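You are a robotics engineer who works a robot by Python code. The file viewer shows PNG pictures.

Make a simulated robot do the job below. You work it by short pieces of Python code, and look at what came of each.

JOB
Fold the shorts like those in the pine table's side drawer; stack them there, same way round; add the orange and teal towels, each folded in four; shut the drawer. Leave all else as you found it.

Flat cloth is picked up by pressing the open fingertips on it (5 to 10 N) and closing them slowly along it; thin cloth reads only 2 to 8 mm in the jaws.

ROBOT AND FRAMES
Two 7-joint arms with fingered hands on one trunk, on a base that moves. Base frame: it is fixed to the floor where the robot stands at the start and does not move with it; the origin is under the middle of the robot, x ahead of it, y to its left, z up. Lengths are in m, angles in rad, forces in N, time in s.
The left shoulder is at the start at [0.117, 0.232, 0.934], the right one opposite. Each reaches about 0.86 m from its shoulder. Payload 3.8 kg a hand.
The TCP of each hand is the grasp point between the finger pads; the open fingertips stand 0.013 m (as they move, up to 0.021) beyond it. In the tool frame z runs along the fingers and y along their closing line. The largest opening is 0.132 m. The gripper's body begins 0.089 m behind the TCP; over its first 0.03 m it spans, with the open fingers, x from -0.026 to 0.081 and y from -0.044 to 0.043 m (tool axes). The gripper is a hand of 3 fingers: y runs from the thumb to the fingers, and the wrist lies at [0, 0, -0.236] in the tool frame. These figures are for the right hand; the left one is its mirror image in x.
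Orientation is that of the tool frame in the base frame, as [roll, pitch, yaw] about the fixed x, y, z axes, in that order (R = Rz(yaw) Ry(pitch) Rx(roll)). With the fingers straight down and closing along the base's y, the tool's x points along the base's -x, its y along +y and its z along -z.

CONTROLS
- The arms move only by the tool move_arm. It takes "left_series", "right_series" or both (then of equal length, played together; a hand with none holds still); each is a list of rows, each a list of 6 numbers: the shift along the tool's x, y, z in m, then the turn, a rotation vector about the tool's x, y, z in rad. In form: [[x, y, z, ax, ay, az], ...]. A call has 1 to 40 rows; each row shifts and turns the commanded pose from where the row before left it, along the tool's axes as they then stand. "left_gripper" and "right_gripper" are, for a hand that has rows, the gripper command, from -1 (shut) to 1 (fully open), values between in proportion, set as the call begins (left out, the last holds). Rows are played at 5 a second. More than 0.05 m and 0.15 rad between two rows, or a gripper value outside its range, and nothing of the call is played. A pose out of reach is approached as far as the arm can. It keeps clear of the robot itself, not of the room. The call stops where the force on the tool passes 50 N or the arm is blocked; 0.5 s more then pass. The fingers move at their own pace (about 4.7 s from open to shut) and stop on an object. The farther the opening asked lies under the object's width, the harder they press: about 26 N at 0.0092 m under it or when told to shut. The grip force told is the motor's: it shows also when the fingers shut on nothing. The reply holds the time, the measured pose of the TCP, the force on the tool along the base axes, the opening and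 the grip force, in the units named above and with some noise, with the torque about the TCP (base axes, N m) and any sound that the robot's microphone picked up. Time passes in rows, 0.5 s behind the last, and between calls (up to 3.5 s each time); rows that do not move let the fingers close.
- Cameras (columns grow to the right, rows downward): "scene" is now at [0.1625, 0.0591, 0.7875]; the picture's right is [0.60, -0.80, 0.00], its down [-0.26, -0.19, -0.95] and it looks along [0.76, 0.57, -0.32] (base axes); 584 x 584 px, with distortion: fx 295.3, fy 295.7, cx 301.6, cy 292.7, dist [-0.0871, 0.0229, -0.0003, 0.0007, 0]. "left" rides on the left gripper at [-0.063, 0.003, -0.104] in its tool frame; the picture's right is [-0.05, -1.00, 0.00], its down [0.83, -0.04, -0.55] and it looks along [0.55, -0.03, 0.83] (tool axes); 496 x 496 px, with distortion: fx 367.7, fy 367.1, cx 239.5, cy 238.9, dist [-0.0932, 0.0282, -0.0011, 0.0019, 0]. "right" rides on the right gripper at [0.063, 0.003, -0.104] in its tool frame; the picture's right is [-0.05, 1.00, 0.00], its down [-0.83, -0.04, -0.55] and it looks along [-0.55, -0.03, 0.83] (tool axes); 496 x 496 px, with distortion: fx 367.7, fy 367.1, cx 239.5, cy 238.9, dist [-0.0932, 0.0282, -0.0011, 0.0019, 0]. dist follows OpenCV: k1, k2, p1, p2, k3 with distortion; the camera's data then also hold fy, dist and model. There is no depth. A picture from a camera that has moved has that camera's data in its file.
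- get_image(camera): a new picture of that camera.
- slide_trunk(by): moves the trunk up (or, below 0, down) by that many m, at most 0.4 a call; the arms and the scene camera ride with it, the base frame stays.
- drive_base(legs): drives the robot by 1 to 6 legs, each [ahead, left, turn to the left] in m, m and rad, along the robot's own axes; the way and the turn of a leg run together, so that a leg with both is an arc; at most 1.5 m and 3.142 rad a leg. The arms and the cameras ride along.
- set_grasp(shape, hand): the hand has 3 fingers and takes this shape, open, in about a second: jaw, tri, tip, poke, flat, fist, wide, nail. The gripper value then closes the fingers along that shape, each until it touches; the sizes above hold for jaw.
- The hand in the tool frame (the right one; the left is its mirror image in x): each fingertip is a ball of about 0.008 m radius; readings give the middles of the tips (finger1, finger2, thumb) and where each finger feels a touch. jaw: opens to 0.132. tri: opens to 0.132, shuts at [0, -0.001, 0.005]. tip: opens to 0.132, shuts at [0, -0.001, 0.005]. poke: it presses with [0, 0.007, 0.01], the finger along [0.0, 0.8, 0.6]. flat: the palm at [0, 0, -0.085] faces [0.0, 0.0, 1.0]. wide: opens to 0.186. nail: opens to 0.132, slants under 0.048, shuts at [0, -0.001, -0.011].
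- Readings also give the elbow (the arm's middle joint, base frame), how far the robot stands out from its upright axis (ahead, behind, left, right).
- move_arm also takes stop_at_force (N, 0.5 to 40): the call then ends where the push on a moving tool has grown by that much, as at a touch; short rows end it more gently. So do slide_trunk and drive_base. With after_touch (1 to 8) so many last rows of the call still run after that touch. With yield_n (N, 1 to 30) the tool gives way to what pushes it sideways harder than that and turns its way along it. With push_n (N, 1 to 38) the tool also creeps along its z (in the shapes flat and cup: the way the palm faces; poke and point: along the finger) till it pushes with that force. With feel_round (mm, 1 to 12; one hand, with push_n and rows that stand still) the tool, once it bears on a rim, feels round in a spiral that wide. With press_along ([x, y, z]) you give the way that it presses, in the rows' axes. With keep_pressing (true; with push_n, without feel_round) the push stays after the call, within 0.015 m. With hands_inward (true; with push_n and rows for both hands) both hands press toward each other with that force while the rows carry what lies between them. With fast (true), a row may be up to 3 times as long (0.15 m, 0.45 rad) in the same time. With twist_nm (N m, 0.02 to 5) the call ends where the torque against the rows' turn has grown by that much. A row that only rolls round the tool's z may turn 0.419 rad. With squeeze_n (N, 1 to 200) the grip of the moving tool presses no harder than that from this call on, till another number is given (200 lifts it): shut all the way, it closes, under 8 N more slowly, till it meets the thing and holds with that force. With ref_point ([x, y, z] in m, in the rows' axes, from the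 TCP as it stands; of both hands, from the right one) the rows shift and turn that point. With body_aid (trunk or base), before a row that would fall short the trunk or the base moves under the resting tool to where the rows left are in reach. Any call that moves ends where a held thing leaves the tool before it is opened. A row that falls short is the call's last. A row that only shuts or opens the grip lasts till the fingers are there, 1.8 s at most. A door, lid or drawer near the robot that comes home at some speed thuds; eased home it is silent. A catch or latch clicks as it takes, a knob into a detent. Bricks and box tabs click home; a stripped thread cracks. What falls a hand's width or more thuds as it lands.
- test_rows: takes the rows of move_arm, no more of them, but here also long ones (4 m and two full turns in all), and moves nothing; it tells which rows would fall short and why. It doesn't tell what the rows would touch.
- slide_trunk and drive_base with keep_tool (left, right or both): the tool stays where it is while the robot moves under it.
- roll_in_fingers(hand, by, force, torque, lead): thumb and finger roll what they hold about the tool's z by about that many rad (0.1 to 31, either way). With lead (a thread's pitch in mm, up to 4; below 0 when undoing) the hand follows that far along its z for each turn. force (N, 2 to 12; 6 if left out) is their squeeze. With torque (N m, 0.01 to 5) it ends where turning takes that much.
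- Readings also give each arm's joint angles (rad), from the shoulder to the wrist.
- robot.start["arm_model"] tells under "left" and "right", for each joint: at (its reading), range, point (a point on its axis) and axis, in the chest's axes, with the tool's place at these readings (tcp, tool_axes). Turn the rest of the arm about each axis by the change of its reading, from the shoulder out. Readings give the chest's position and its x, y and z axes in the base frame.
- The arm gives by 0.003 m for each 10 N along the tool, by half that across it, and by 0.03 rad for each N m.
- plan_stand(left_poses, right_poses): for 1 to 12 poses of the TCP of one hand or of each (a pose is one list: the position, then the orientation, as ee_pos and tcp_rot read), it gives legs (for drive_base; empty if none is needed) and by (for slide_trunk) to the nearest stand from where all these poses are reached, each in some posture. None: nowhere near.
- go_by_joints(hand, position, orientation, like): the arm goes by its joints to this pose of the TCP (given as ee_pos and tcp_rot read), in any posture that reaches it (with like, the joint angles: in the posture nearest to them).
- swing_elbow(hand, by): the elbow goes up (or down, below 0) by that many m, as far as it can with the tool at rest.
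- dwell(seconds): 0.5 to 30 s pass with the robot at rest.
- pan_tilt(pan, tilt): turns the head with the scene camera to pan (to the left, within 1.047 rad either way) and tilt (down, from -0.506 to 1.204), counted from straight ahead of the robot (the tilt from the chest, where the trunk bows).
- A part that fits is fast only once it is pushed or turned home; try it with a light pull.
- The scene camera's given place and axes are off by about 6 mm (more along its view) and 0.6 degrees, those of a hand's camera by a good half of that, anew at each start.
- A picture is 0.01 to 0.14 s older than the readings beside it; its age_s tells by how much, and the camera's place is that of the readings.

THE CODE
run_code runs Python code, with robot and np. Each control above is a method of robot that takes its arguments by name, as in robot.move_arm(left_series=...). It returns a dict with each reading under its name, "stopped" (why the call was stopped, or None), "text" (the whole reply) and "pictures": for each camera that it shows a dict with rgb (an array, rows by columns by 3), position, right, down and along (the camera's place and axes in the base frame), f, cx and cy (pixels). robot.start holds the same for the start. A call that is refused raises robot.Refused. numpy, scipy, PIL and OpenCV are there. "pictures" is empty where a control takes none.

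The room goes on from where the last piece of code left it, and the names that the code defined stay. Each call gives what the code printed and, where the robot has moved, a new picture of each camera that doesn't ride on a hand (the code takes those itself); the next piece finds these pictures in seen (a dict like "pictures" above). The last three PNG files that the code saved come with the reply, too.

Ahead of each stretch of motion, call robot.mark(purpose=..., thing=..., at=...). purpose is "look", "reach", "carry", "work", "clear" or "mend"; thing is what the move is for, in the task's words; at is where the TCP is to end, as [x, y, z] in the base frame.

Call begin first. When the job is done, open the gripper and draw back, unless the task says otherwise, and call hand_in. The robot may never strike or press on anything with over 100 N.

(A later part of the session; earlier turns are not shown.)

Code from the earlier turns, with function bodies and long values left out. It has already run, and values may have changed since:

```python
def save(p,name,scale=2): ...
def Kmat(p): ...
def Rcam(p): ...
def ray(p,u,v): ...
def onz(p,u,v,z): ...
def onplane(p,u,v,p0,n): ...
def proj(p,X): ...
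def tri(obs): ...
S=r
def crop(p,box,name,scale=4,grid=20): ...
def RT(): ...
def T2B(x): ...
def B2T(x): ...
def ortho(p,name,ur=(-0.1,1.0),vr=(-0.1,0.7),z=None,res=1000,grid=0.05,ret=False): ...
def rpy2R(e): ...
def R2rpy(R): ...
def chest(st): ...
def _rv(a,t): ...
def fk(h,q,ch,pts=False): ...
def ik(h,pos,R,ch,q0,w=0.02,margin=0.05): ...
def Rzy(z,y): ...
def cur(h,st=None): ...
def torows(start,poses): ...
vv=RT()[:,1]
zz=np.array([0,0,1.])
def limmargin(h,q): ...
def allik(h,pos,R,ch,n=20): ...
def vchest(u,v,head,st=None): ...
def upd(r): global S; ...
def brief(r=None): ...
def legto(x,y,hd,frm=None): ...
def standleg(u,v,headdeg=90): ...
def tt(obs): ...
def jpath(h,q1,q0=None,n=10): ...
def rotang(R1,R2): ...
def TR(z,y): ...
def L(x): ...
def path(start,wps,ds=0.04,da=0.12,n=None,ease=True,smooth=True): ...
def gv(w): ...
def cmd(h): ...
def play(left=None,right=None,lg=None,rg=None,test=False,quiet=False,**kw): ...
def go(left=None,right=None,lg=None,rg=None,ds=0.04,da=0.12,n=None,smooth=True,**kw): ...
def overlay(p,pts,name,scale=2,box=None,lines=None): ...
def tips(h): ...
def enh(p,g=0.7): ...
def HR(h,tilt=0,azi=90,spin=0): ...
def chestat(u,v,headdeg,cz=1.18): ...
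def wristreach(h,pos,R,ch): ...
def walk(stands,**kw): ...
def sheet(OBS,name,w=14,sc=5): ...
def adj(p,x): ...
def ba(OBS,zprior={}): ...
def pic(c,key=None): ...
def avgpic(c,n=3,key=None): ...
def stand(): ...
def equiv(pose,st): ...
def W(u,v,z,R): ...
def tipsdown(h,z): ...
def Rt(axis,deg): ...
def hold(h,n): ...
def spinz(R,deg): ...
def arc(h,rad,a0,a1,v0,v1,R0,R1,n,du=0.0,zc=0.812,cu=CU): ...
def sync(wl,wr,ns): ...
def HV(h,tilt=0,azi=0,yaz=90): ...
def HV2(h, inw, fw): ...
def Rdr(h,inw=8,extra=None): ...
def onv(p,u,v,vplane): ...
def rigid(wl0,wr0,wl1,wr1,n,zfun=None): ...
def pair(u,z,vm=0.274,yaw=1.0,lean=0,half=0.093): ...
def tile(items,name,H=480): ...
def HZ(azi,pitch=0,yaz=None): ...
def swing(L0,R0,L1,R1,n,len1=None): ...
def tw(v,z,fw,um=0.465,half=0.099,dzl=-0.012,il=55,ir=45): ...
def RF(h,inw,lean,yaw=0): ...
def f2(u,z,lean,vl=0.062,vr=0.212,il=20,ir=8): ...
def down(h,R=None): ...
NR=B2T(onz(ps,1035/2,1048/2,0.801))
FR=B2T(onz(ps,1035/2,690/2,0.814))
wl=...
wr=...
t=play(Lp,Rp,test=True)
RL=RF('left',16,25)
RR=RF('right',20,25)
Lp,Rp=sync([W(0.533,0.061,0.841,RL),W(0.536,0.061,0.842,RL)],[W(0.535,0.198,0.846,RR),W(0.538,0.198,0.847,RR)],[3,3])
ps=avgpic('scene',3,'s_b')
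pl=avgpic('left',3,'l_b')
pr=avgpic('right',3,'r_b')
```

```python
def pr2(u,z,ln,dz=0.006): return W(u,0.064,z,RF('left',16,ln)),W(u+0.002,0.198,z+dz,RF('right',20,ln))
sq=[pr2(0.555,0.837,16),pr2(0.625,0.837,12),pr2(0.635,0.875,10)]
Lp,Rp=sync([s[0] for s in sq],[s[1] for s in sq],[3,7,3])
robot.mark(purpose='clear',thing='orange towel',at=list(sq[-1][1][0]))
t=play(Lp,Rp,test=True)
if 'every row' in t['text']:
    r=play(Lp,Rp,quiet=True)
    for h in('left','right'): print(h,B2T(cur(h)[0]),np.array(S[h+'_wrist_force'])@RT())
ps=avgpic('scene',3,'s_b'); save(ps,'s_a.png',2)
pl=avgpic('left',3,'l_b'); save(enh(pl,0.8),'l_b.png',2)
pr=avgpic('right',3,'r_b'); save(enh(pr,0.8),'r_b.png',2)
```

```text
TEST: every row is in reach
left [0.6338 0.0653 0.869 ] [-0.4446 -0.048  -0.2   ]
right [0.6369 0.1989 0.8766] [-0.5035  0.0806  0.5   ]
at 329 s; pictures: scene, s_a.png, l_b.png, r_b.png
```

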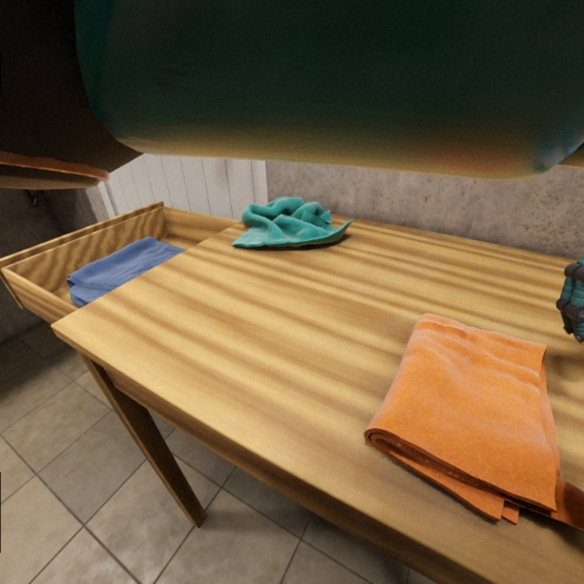

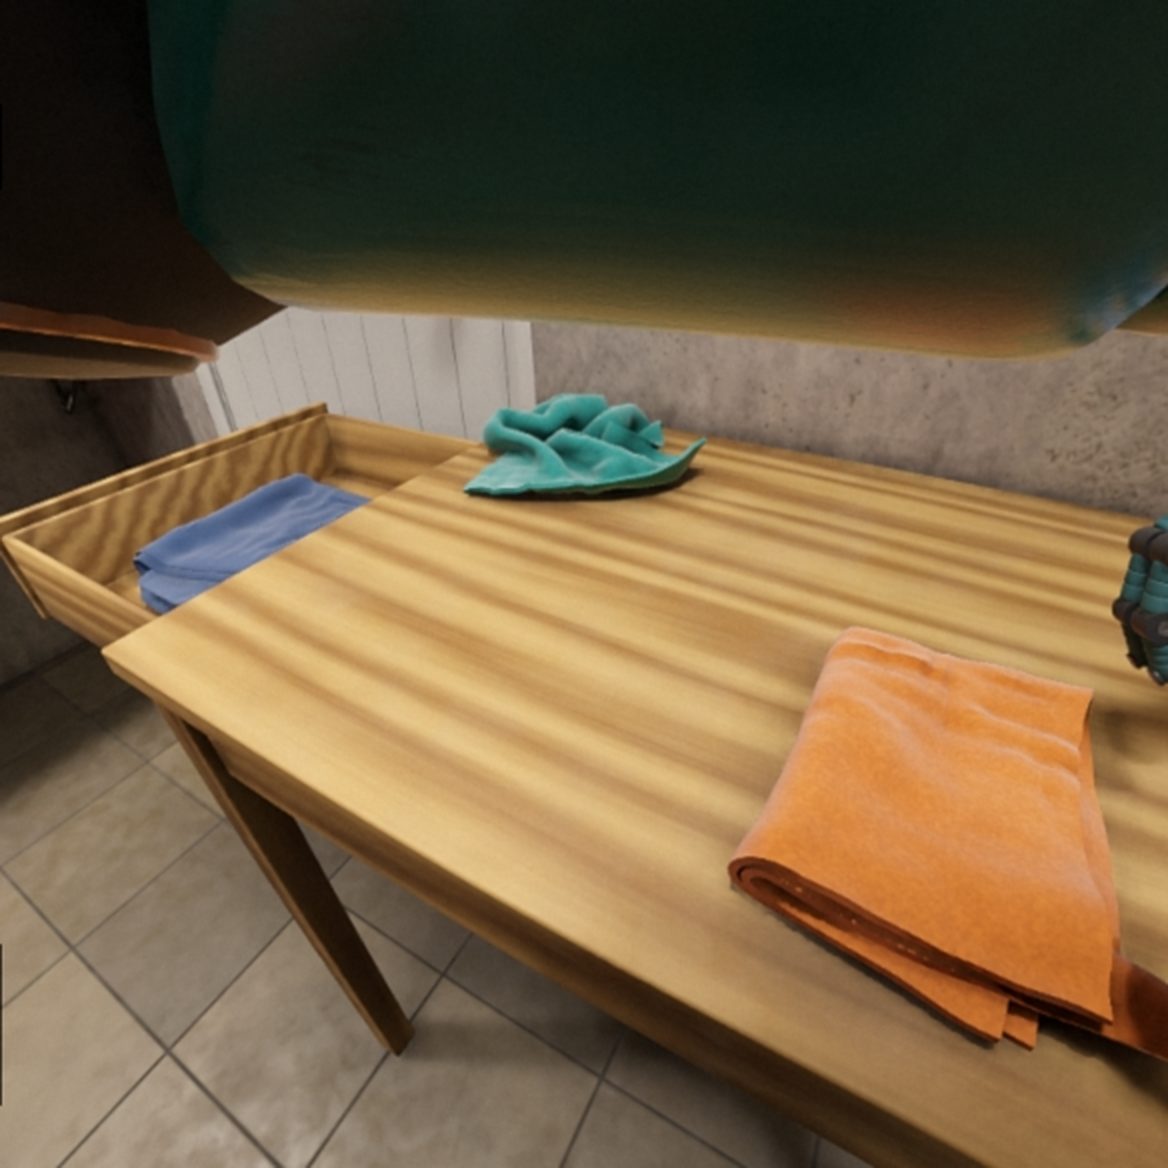

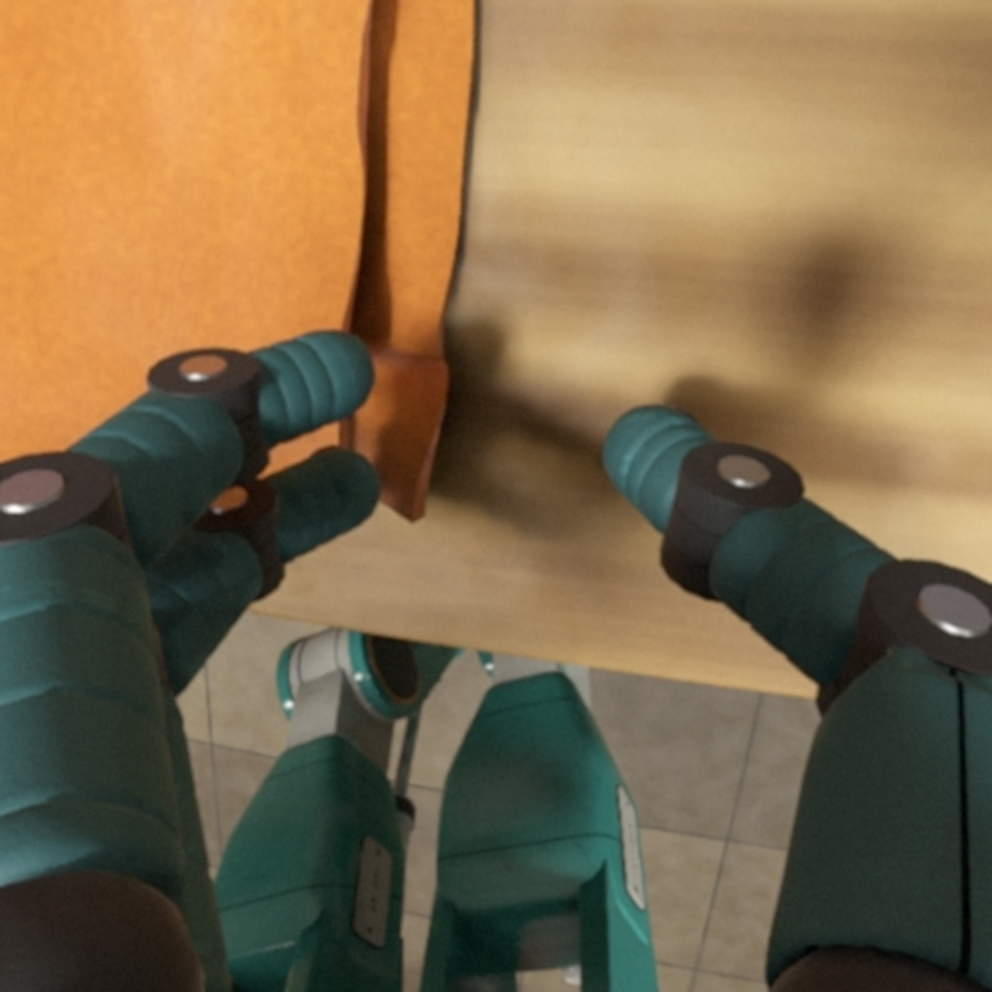

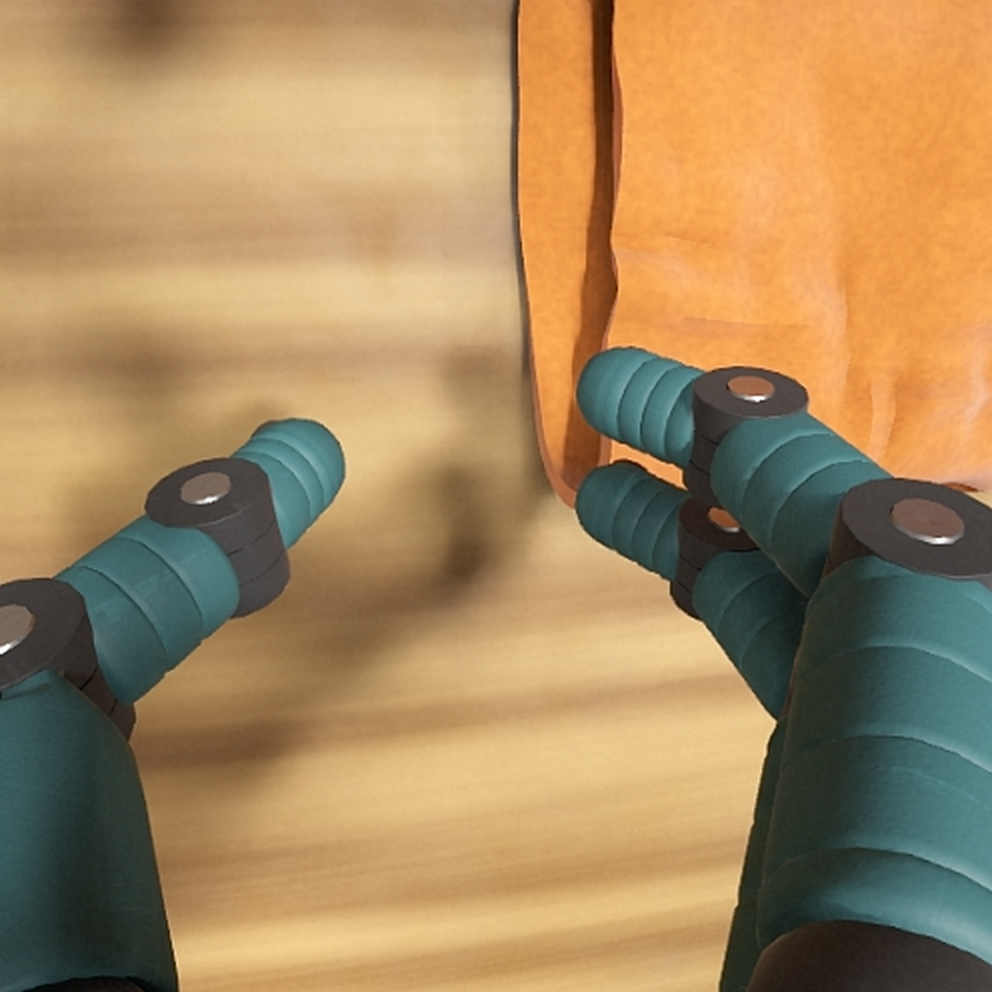

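```python
ps=avgpic('scene',6,'s_b')
crop(enh(ps,0.75),(350,295,584,545),'c1.png',5,10)
print('top outer NR',tt([(ps,1111/2,1022/2),(pl,343/2,450/2)]))
print('fold profile',[np.round(onv(ps,x,y,0.04),3) for x,y in[(364.5,434),(372,427),(372,443),(400,441),(440,466),(440,487)]])
print('far', [np.round(B2T(onz(ps,x,y,z)),3) for x,y,z in[(424,314,0.828),(546,345,0.822),(517,524,0.801),(501,521,0.809)]])
print('inner edge',[np.round(B2T(onz(pr,x/2,y/2,0.805)),3) for x,y in[(518,30),(522,270),(545,450)]],[np.round(B2T(onz(pl,x/2,y/2,0.807)),3) for x,y in[(475,30),(445,330),(420,520)]])
print('outer edge',[np.round(B2T(onz(pr,x/2,y/2,0.818)),3) for x,y in[(612,30),(612,270),(600,450)]],[np.round(B2T(onz(pl,x/2,y/2,0.818)),3) for x,y in[(368,30),(350,300),(343,450)]])
```

```text
top outer NR (array([0.5912, 0.046 , 0.8157]), [0.0034, 0.0034])
fold profile [array([0.449, 0.04 , 0.815]), array([0.453, 0.04 , 0.83 ]), array([0.457, 0.04 , 0.807]), array([0.478, 0.04 , 0.827]), array([0.512, 0.04 , 0.816]), array([0.521, 0.04 , 0.785])]
far [array([0.467, 0.22 , 0.828]), array([0.608, 0.234, 0.822]), array([0.574, 0.03 , 0.801]), array([0.56 , 0.022, 0.809])]
inner edge [array([0.607, 0.108, 0.805]), array([0.608, 0.165, 0.805]), array([0.604, 0.212, 0.805])] [array([0.615, 0.146, 0.807]), array([0.612, 0.079, 0.807]), array([0.607, 0.028, 0.807])]
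outer edge [array([0.588, 0.112, 0.818]), array([0.589, 0.167, 0.818]), array([0.593, 0.211, 0.818])] [array([0.594, 0.144, 0.818]), array([0.591, 0.086, 0.818]), array([0.589, 0.049, 0.818])]
at 329 s; pictures: c1.png
```

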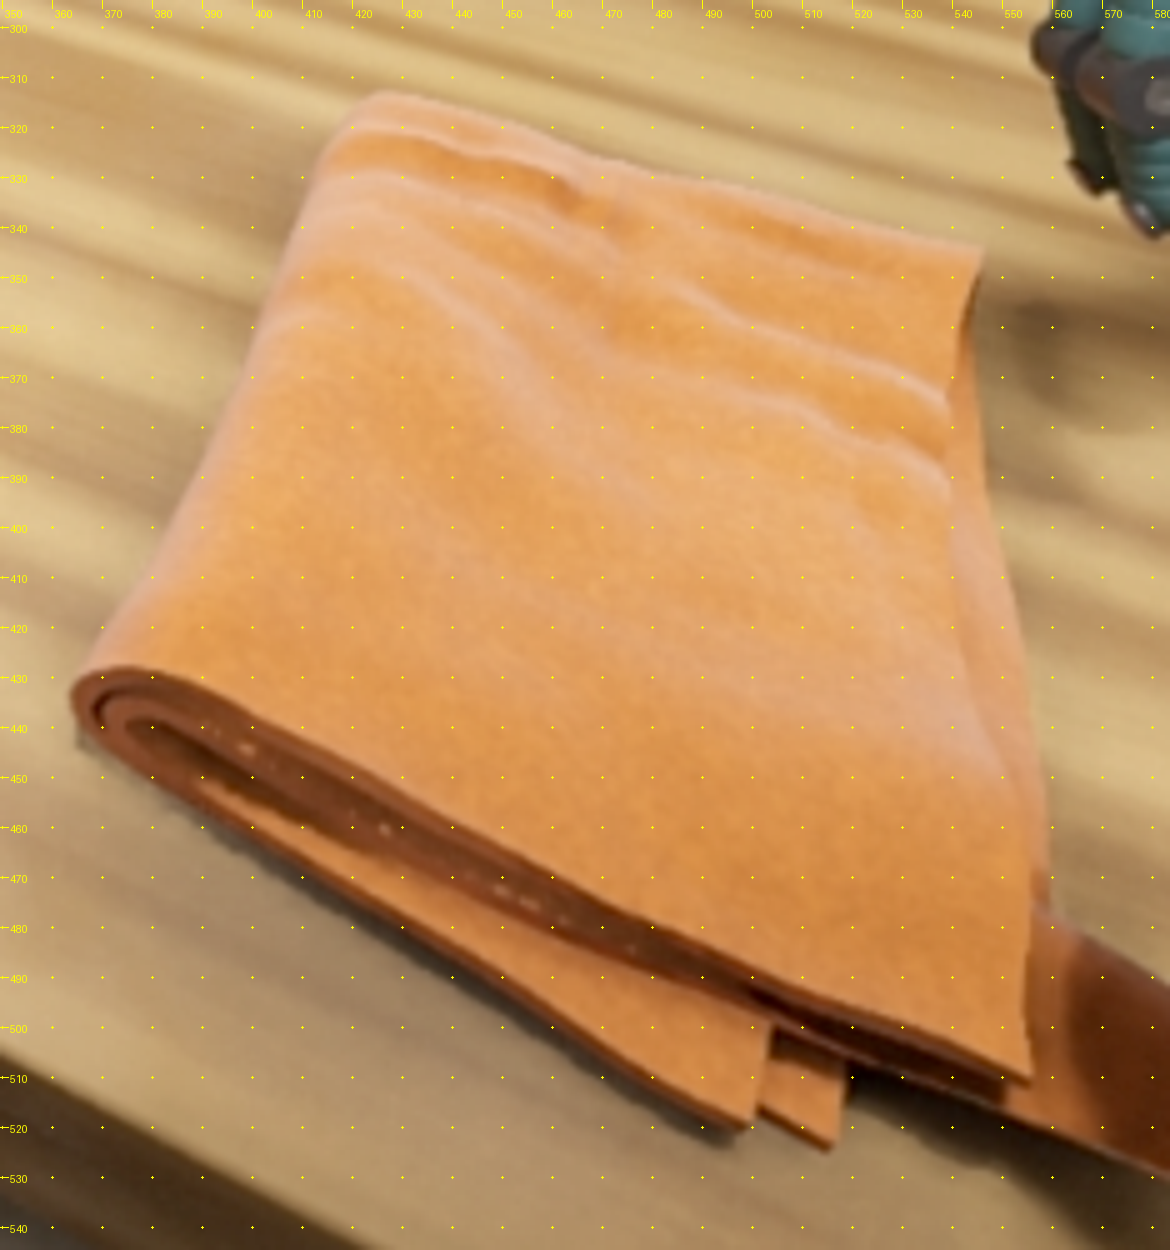

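```python
print([np.round(B2T(onz(ps,x,y,0.817)),3) for x,y in[(365,432),(385,390),(402,355),(415,322)]])
RL=RF('left',15,-9,yaw=-2);RR=RF('right',16,-9,yaw=-2)
robot.mark(purpose='reach',thing='orange towel: its fold',at=list(T2B([0.475,0.198,0.82])))
Lp=path(cmd('left'),[W(0.55,0.062,0.885,RF('left',15,2)),W(0.472,0.06,0.862,RL)],n=8);Rp=path(cmd('right'),[W(0.553,0.199,0.89,RF('right',18,2)),W(0.477,0.2,0.866,RR)],n=8)
t=play(Lp,Rp,test=True)
if 'every row' in t['text']:
    r=play(Lp,Rp,lg=gv(0.05),rg=gv(0.05),quiet=True)
pl=avgpic('left',3,'l_b');pr=avgpic('right',3,'r_b');ps=avgpic('scene',3,'s_b')
ortho(pl,'o3.png',(0.40,0.64),(-0.01,0.26),z=0.814,res=3000,grid=0.025)
ortho(pr,'o2.png',(0.40,0.64),(-0.01,0.26),z=0.814,res=3000,grid=0.025)
```

```text
[array([0.449, 0.041, 0.817]), array([0.452, 0.093, 0.817]), array([0.457, 0.148, 0.817]), array([0.459, 0.213, 0.817])]
TEST: every row is in reach
at 331 s; pictures: scene, o3.png, o2.png
```

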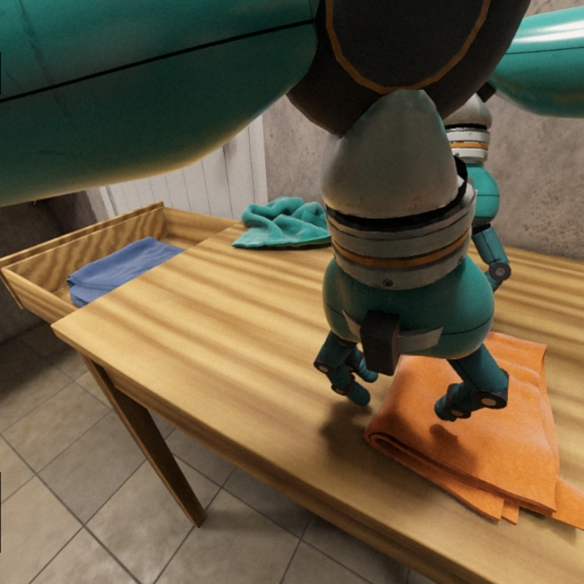

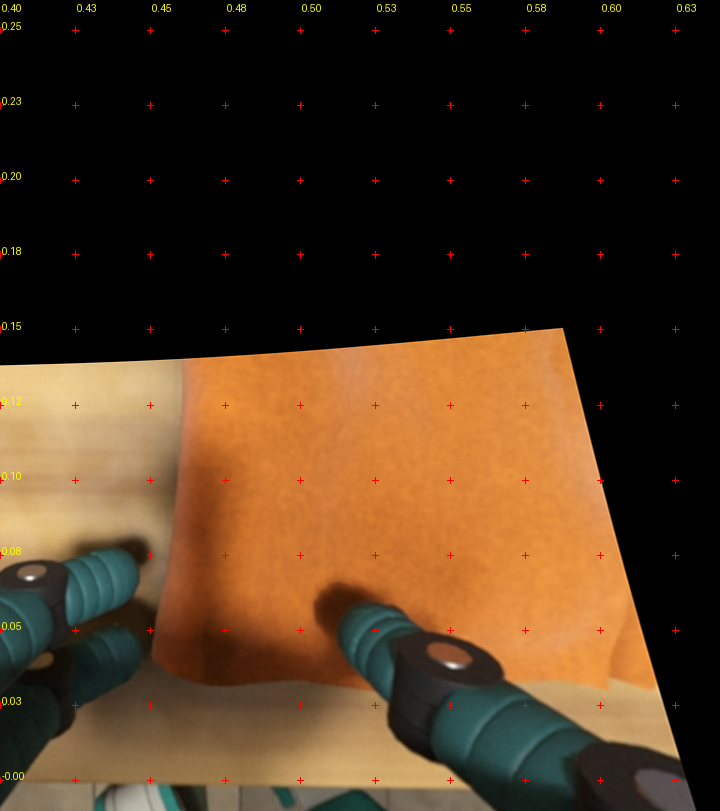

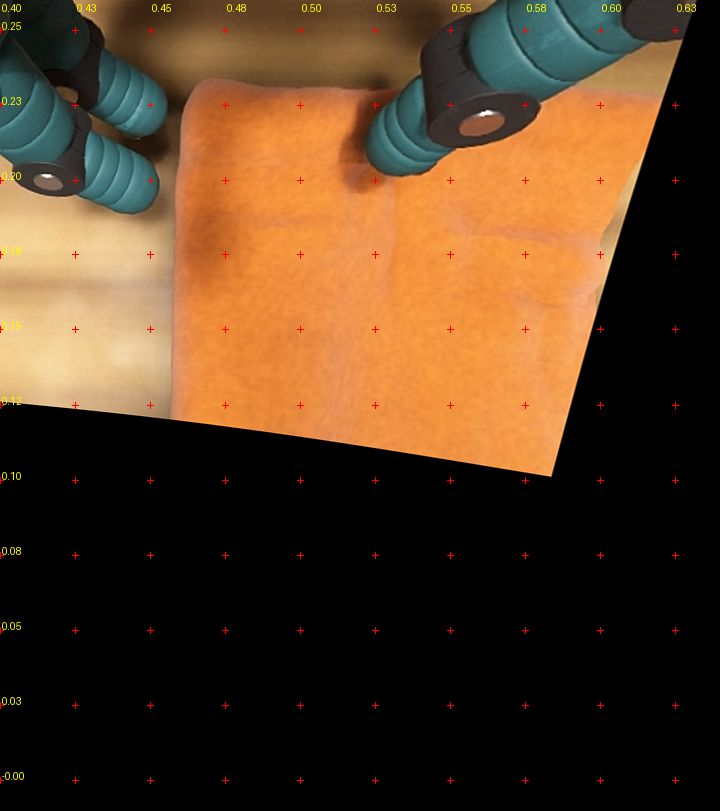

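```python
Lp,Rp=sync([W(0.474,0.063,0.830,RL)],[W(0.478,0.2,0.834,RR)],[4])
t=play(Lp,Rp,test=True)
if 'every row' in t['text']:
    r=play(Lp,Rp,quiet=True)
    r=play(hold('left',7),hold('right',7),push_n=7,quiet=True)
    for h in('left','right'): print(h,r['stopped'],B2T(cur(h)[0]),np.array(S[h+'_wrist_force'])@RT(),r.get(h+'_touch'),B2T(tips(h)))
pl=avgpic('left',3,'l_b'); save(enh(pl,0.8),'l_b.png',2)
pr=avgpic('right',3,'r_b'); save(enh(pr,0.8),'r_b.png',2)
ps=avgpic('scene',3,'s_b'); crop(enh(ps,0.75),(300,330,584,545),'c1.png',4,0)
```

```text
TEST: every row is in reach
left None [0.4737 0.0646 0.821 ] [-1.6453 -1.842   8.6   ] [None, [0.0161, 0.0327, 0.0147], None] [[0.4417 0.0783 0.8153]
 [0.4424 0.0545 0.8075]
 [0.508  0.0646 0.8222]]
right None [0.4789 0.198  0.8236] [-0.4036  2.0705  8.4   ] [None, [-0.0154, 0.0317, 0.0132], None] [[0.4461 0.1866 0.8177]
 [0.4486 0.2092 0.8103]
 [0.513  0.1959 0.825 ]]
at 334 s; pictures: scene, l_b.png, r_b.png, c1.png
```

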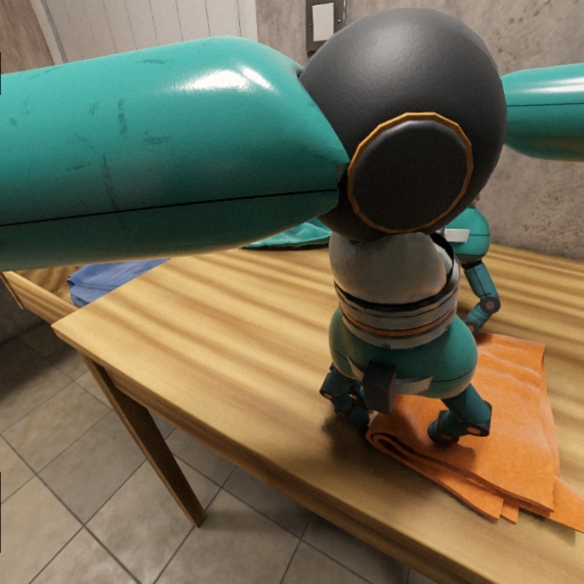

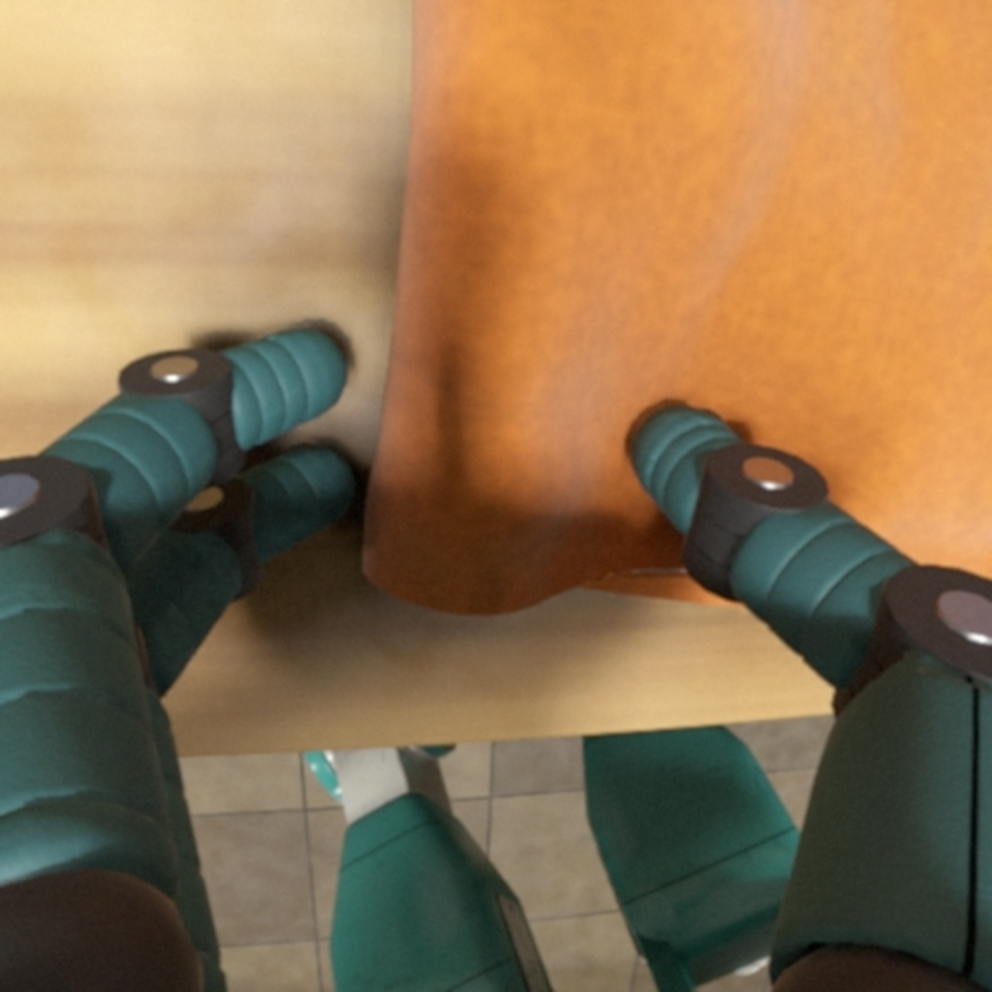

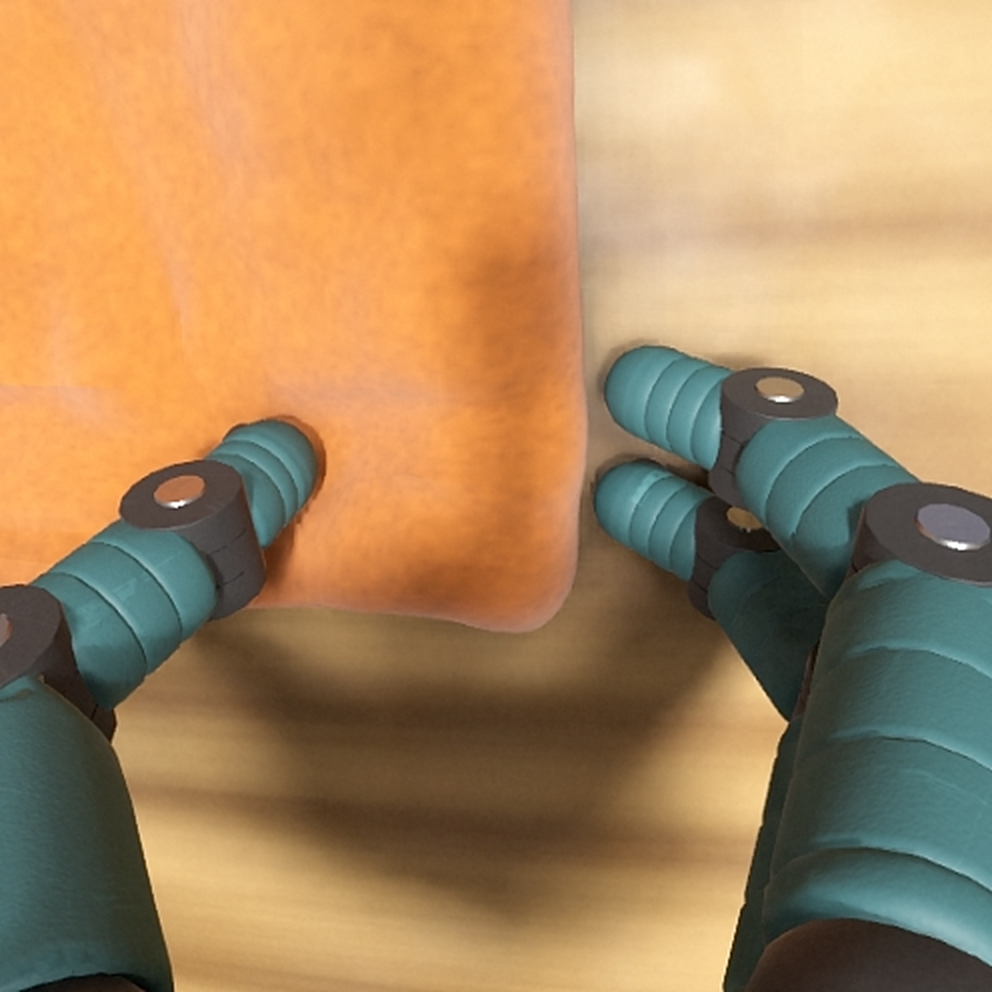

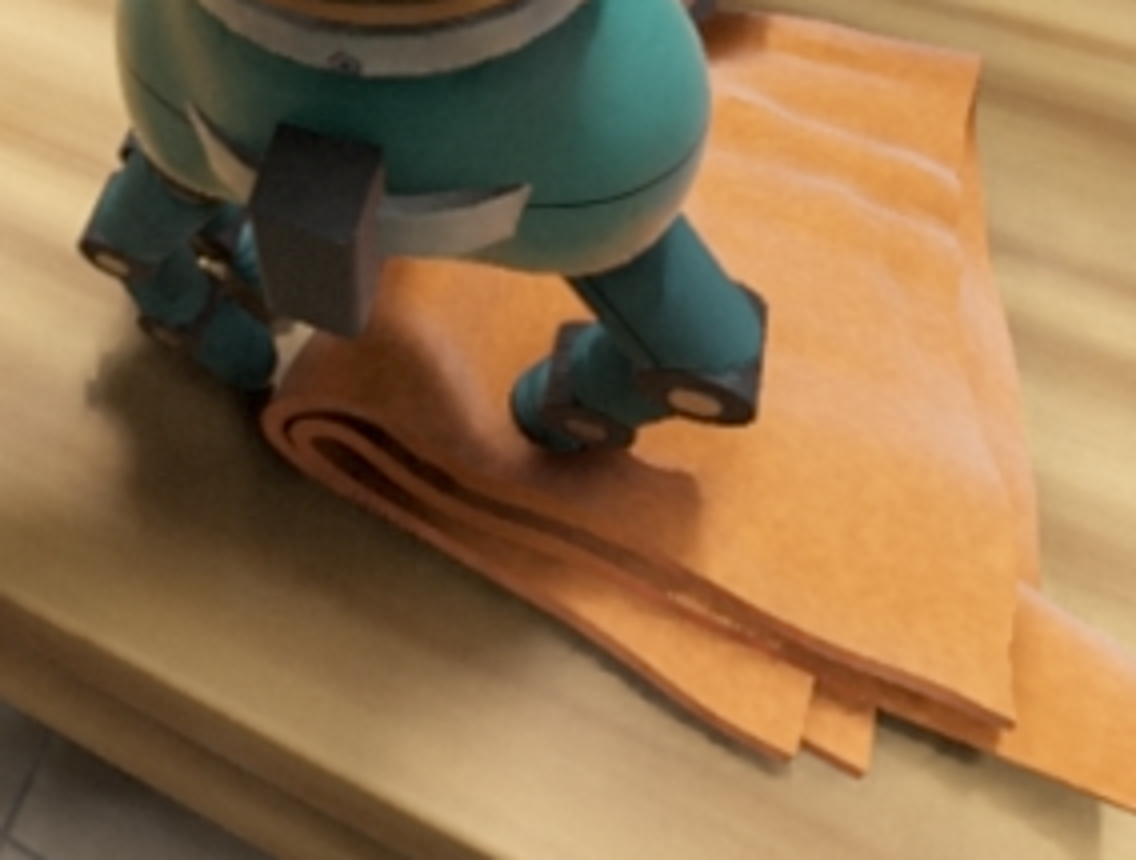

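```python
robot.mark(purpose='work',thing='orange towel: pinch its fold',at=list(cur('right')[0]))
r=play(hold('left',11),hold('right',11),lg=-1,rg=-1,push_n=6,quiet=True)
for h in('left','right'): print(h,r['stopped'],B2T(cur(h)[0]),np.array(S[h+'_wrist_force'])@RT(),S[h+'_grip_width'],S[h+'_fingertips'])
pl=avgpic('left',3,'l_b'); save(enh(pl,0.8),'l_b.png',2)
pr=avgpic('right',3,'r_b'); save(enh(pr,0.8),'r_b.png',2)
ps=avgpic('scene',3,'s_b'); crop(enh(ps,0.7),(300,330,584,545),'c1.png',4,0)
```

```text
left None [0.4748 0.0661 0.8192] [0.6406 1.1488 6.5   ] 0.0102 [[-0.0125, 0.0007, 0.0044], [0.0118, 0.0022, 0.0052], [-0.0001, -0.0221, 0.0029]]
right None [0.4797 0.1964 0.8209] [ 0.9481 -0.0325  6.6   ] 0.0112 [[0.0116, 0.0036, 0.0045], [-0.0126, 0.005, 0.005], [0.0, -0.0204, 0.0026]]
at 339 s; pictures: scene, l_b.png, r_b.png, c1.png
```

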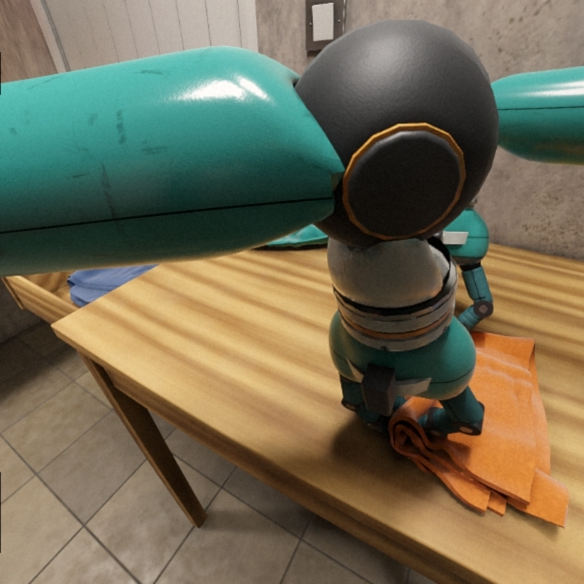

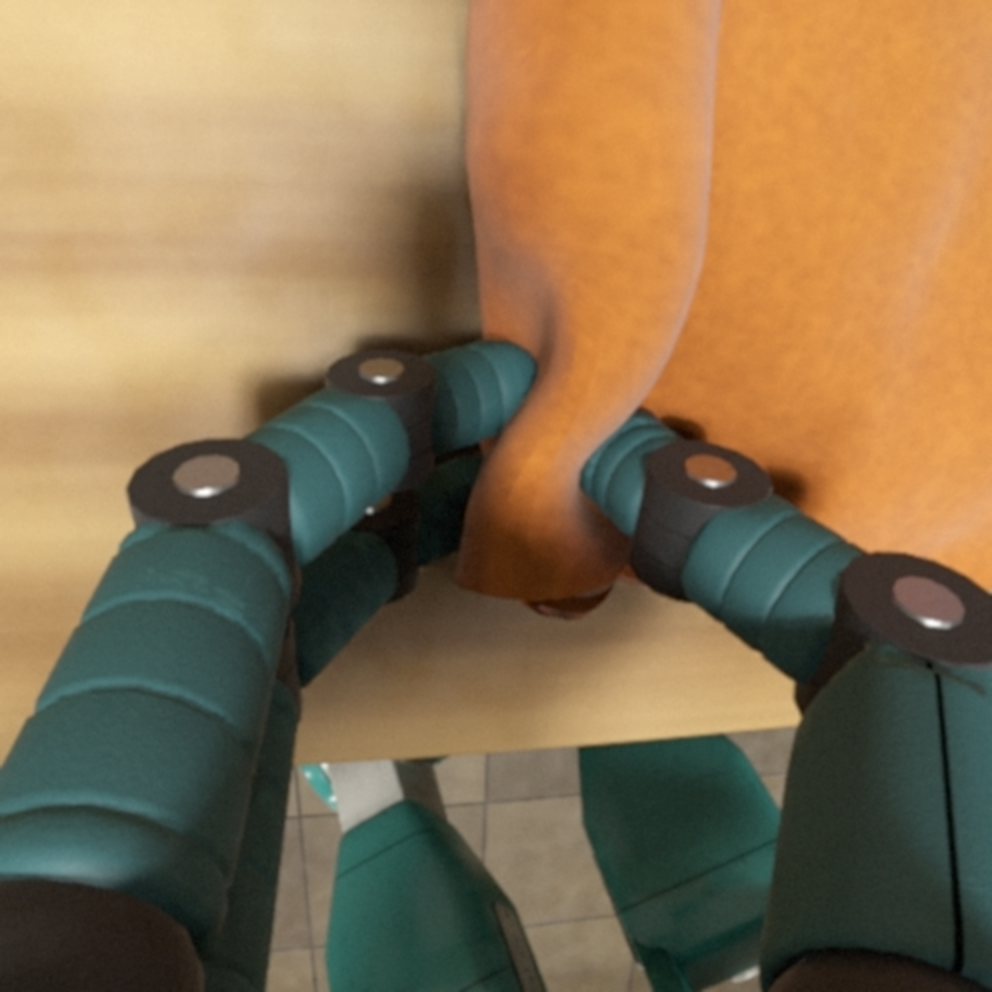

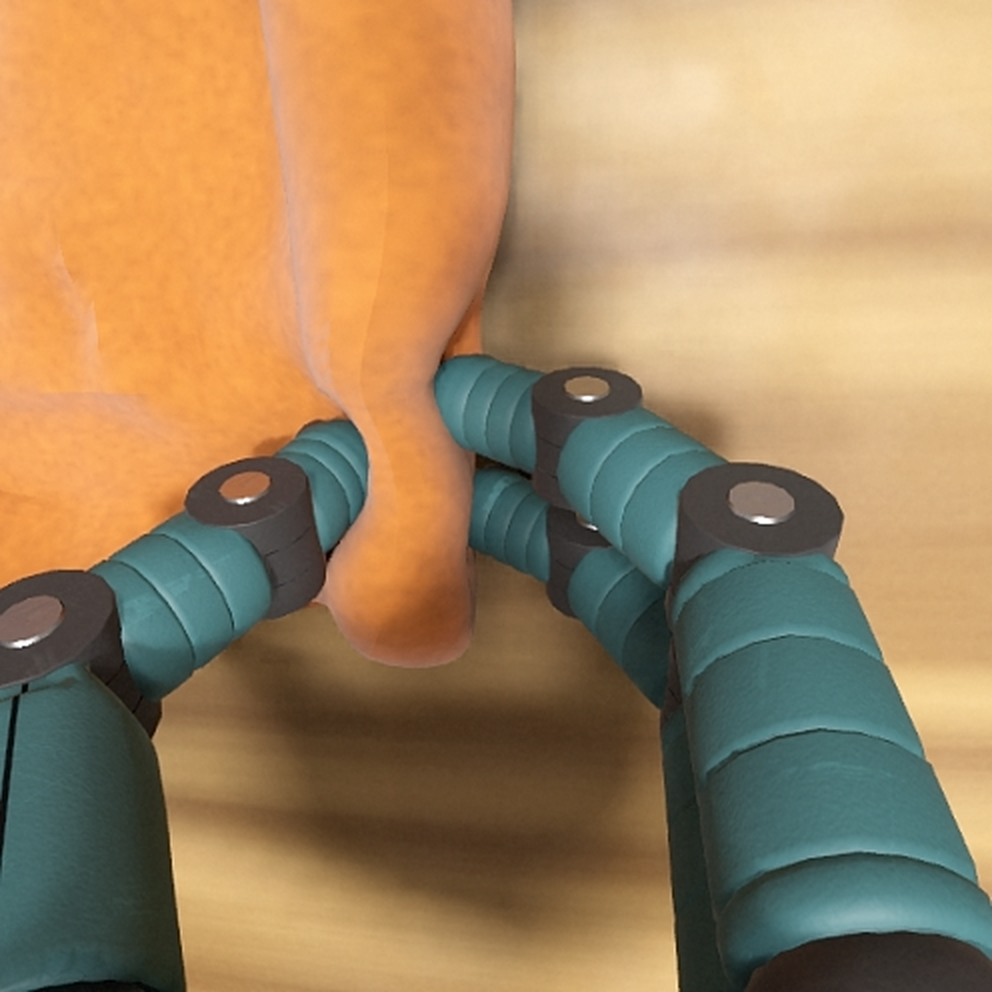

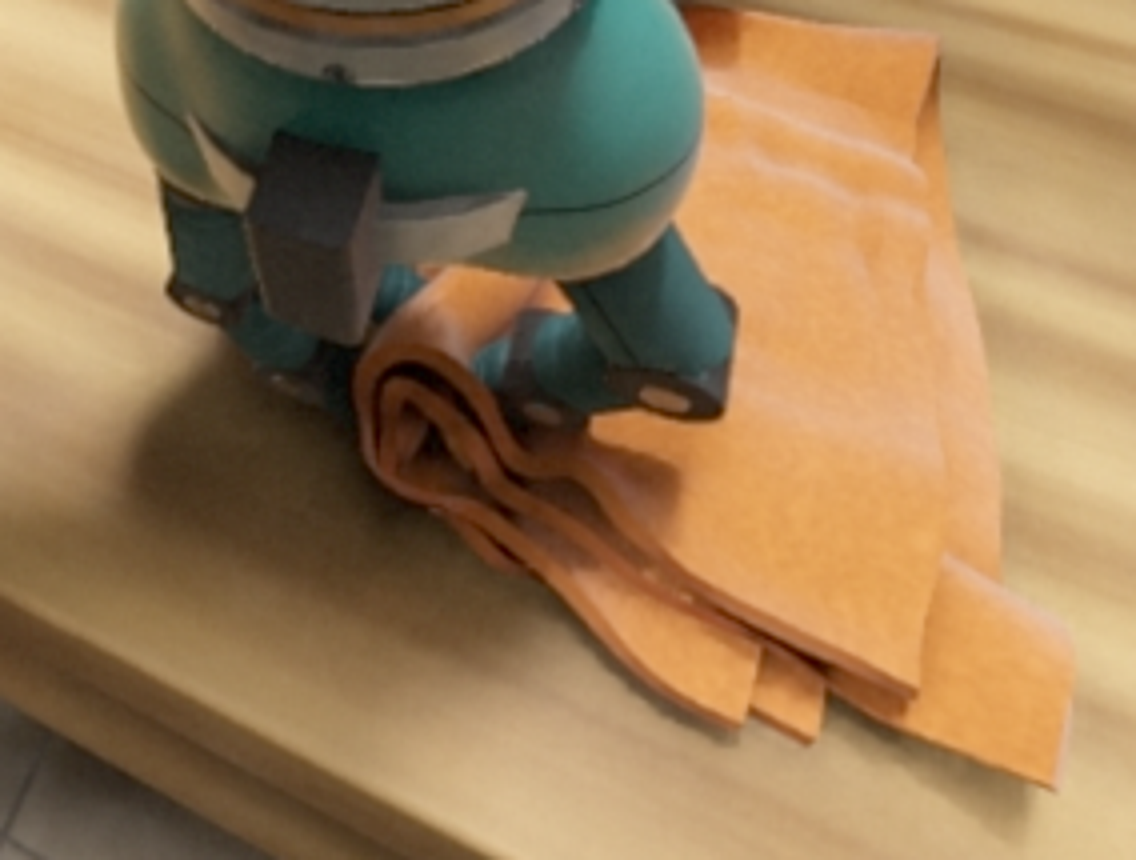

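```python
def pq(u,z,ln,vm=0.262,half=0.065,yaw=0,il=16,ir=17):
    d=Rt('z',yaw)@vv*half;m=T2B([u,vm,z])
    return (m-d,RF('left',il,ln,yaw)),(m+d+zz*0.002,RF('right',ir,ln,yaw))
lay=[pq(-0.135,1.0,0),pq(-0.135,0.85,0),pq(-0.16,0.80,-5),pq(-0.22,0.755,-12),pq(-0.265,0.722,-15),pq(-0.275,0.85,-5)]
for st in [(-0.129,-0.273,127),(-0.15,-0.255,122),(-0.17,-0.24,122),(-0.17,-0.24,115),(-0.2,-0.22,118),(-0.16,-0.25,130)]:
    Ls=[equiv(s[0],st) for s in lay];Rs_=[equiv(s[1],st) for s in lay]
    print(st,round(np.hypot(st[0]-0.035,st[1]-0.03),3),np.round([wristreach('right',*x,chest(S)) for x in Rs_],2),np.round([wristreach('left',*x,chest(S)) for x in Ls],2),B2T(Ls[0][0]),B2T(Rs_[0][0]))
    play(Ls,Rs_,test=True)
```

```text
(-0.129, -0.273, 127) 0.345 [0.54 0.55 0.58 0.63 0.68 0.62] [0.56 0.57 0.57 0.57 0.59 0.54] [0.6236 0.1758 1.    ] [0.6432 0.3043 1.002 ]
TEST: right hand would fall short: row 4, 5, 6 (row 4: the arm is stretched; short by 0.011 m and 0.017 rad; another posture of the arm reaches the last pose; with body_aid the robot looks for a place from which the rows are in reach)
(-0.15, -0.255, 122) 0.34 [0.53 0.55 0.58 0.63 0.67 0.61] [0.54 0.55 0.55 0.55 0.55 0.51] [0.6026 0.1603 1.    ] [0.6109 0.2901 1.002 ]
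TEST: right hand would fall short: row 4, 5, 6 (row 4: the arm is stretched; short by 0.004 m and 0.0 rad; another posture of the arm reaches the last pose; with body_aid the robot looks for a place from which the rows are in reach)
(-0.17, -0.24, 122) 0.339 [0.51 0.53 0.55 0.61 0.65 0.59] [0.53 0.55 0.54 0.54 0.54 0.5 ] [0.6216 0.1441 1.    ] [0.6299 0.2738 1.002 ]
TEST: right hand would fall short: row 5 (row 5: the arm is stretched; short by 0.029 m and 0.035 rad; another posture of the arm reaches the last pose; with body_aid the robot looks for a place from which the rows are in reach)
(-0.17, -0.24, 115) 0.339 [0.54 0.55 0.58 0.63 0.67 0.62] [0.52 0.53 0.52 0.52 0.52 0.47] [0.5682 0.1485 1.    ] [0.5607 0.2783 1.002 ]
TEST: right hand would fall short: row 4, 5, 6 (row 4: the arm is stretched; short by 0.011 m and 0.017 rad; another posture of the arm reaches the last pose; with body_aid the robot looks for a place from which the rows are in reach)
(-0.2, -0.22, 118) 0.343 [0.5  0.52 0.54 0.59 0.63 0.58] [0.52 0.54 0.53 0.51 0.52 0.47] [0.6212 0.1276 1.    ] [0.6205 0.2576 1.002 ]
TEST: right hand would fall short: row 5 (row 5: the arm is stretched; short by 0.01 m and 0.017 rad; another posture of the arm reaches the last pose; with body_aid the robot looks for a place from which the rows are in reach)
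(-0.16, -0.25, 130) 0.341 [0.5  0.51 0.54 0.59 0.63 0.57] [0.56 0.57 0.57 0.57 0.57 0.53] [0.6736 0.1429 1.    ] [0.6999 0.2702 1.002 ]
TEST: right hand would fall short: row 5 (row 5: the arm is stretched; short by 0.008 m and 0.0 rad; another posture of the arm reaches the last pose; with body_aid the robot looks for a place from which the rows are in reach)
at 339 s; pictures: scene
```

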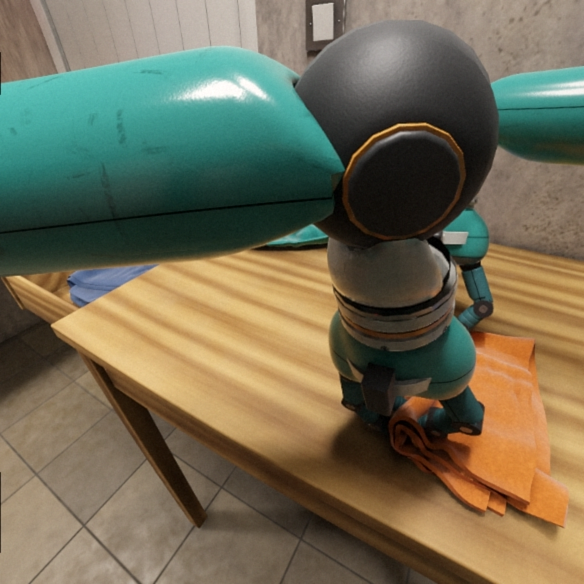

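```python
ST3=(-0.205,-0.218,126)
Ls=[equiv(s[0],ST3) for s in lay];Rs_=[equiv(s[1],ST3) for s in lay]
print(np.round([wristreach('right',*x,chest(S)) for x in Rs_],2),B2T(Ls[0][0]),B2T(Rs_[0][0]))
t0=play(Ls,Rs_,test=True)
c=pq(-0.16,0.99,0,vm=0.25);cl,cr=equiv(c[0],ST3),equiv(c[1],ST3)
wl=[W(0.49,0.067,0.87,RL),W(0.55,0.08,0.95,RF('left',16,-4,-3)),cl];wr=[W(0.495,0.197,0.872,RR),W(0.558,0.21,0.952,RF('right',17,-4,-3)),cr]
Lp=path(cmd('left'),wl,n=12);Rp=path(cmd('right'),wr,n=12)
print([round(np.linalg.norm(a[0]-b[0]),3) for a,b in zip(Lp,Rp)])
t=play(Lp,Rp,test=True)
if 'every row' in t['text'] and 'every row' in t0['text']:
    robot.mark(purpose='carry',thing='orange towel',at=list(T2B([-0.265,0.327,0.724])))
    r=play(Lp,Rp,quiet=True)
    for h in('left','right'): print(h,r['stopped'],B2T(cur(h)[0]),np.array(S[h+'_wrist_force'])@RT(),S[h+'_grip_width'])
    pl=avgpic('left',3,'l_b'); save(enh(pl,0.8),'l_b.png',2)
    pr=avgpic('right',3,'r_b'); save(enh(pr,0.8),'r_b.png',2)
```

```text
[0.47 0.48 0.51 0.56 0.6  0.54] [0.6834 0.1121 1.    ] [0.7008 0.241  1.002 ]
TEST: every row is in reach
[np.float64(0.13), np.float64(0.13), np.float64(0.13), np.float64(0.131), np.float64(0.131), np.float64(0.131), np.float64(0.131), np.float64(0.131), np.float64(0.131), np.float64(0.13), np.float64(0.13), np.float64(0.13)]
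TEST: every row is in reach
left None [0.6571 0.1038 0.9858] [ 0.1743  0.4686 -0.3   ] 0.0096
right None [0.6748 0.2324 0.9892] [-0.1851 -0.7847  0.2   ] 0.0109
at 343 s; pictures: scene, l_b.png, r_b.png
```

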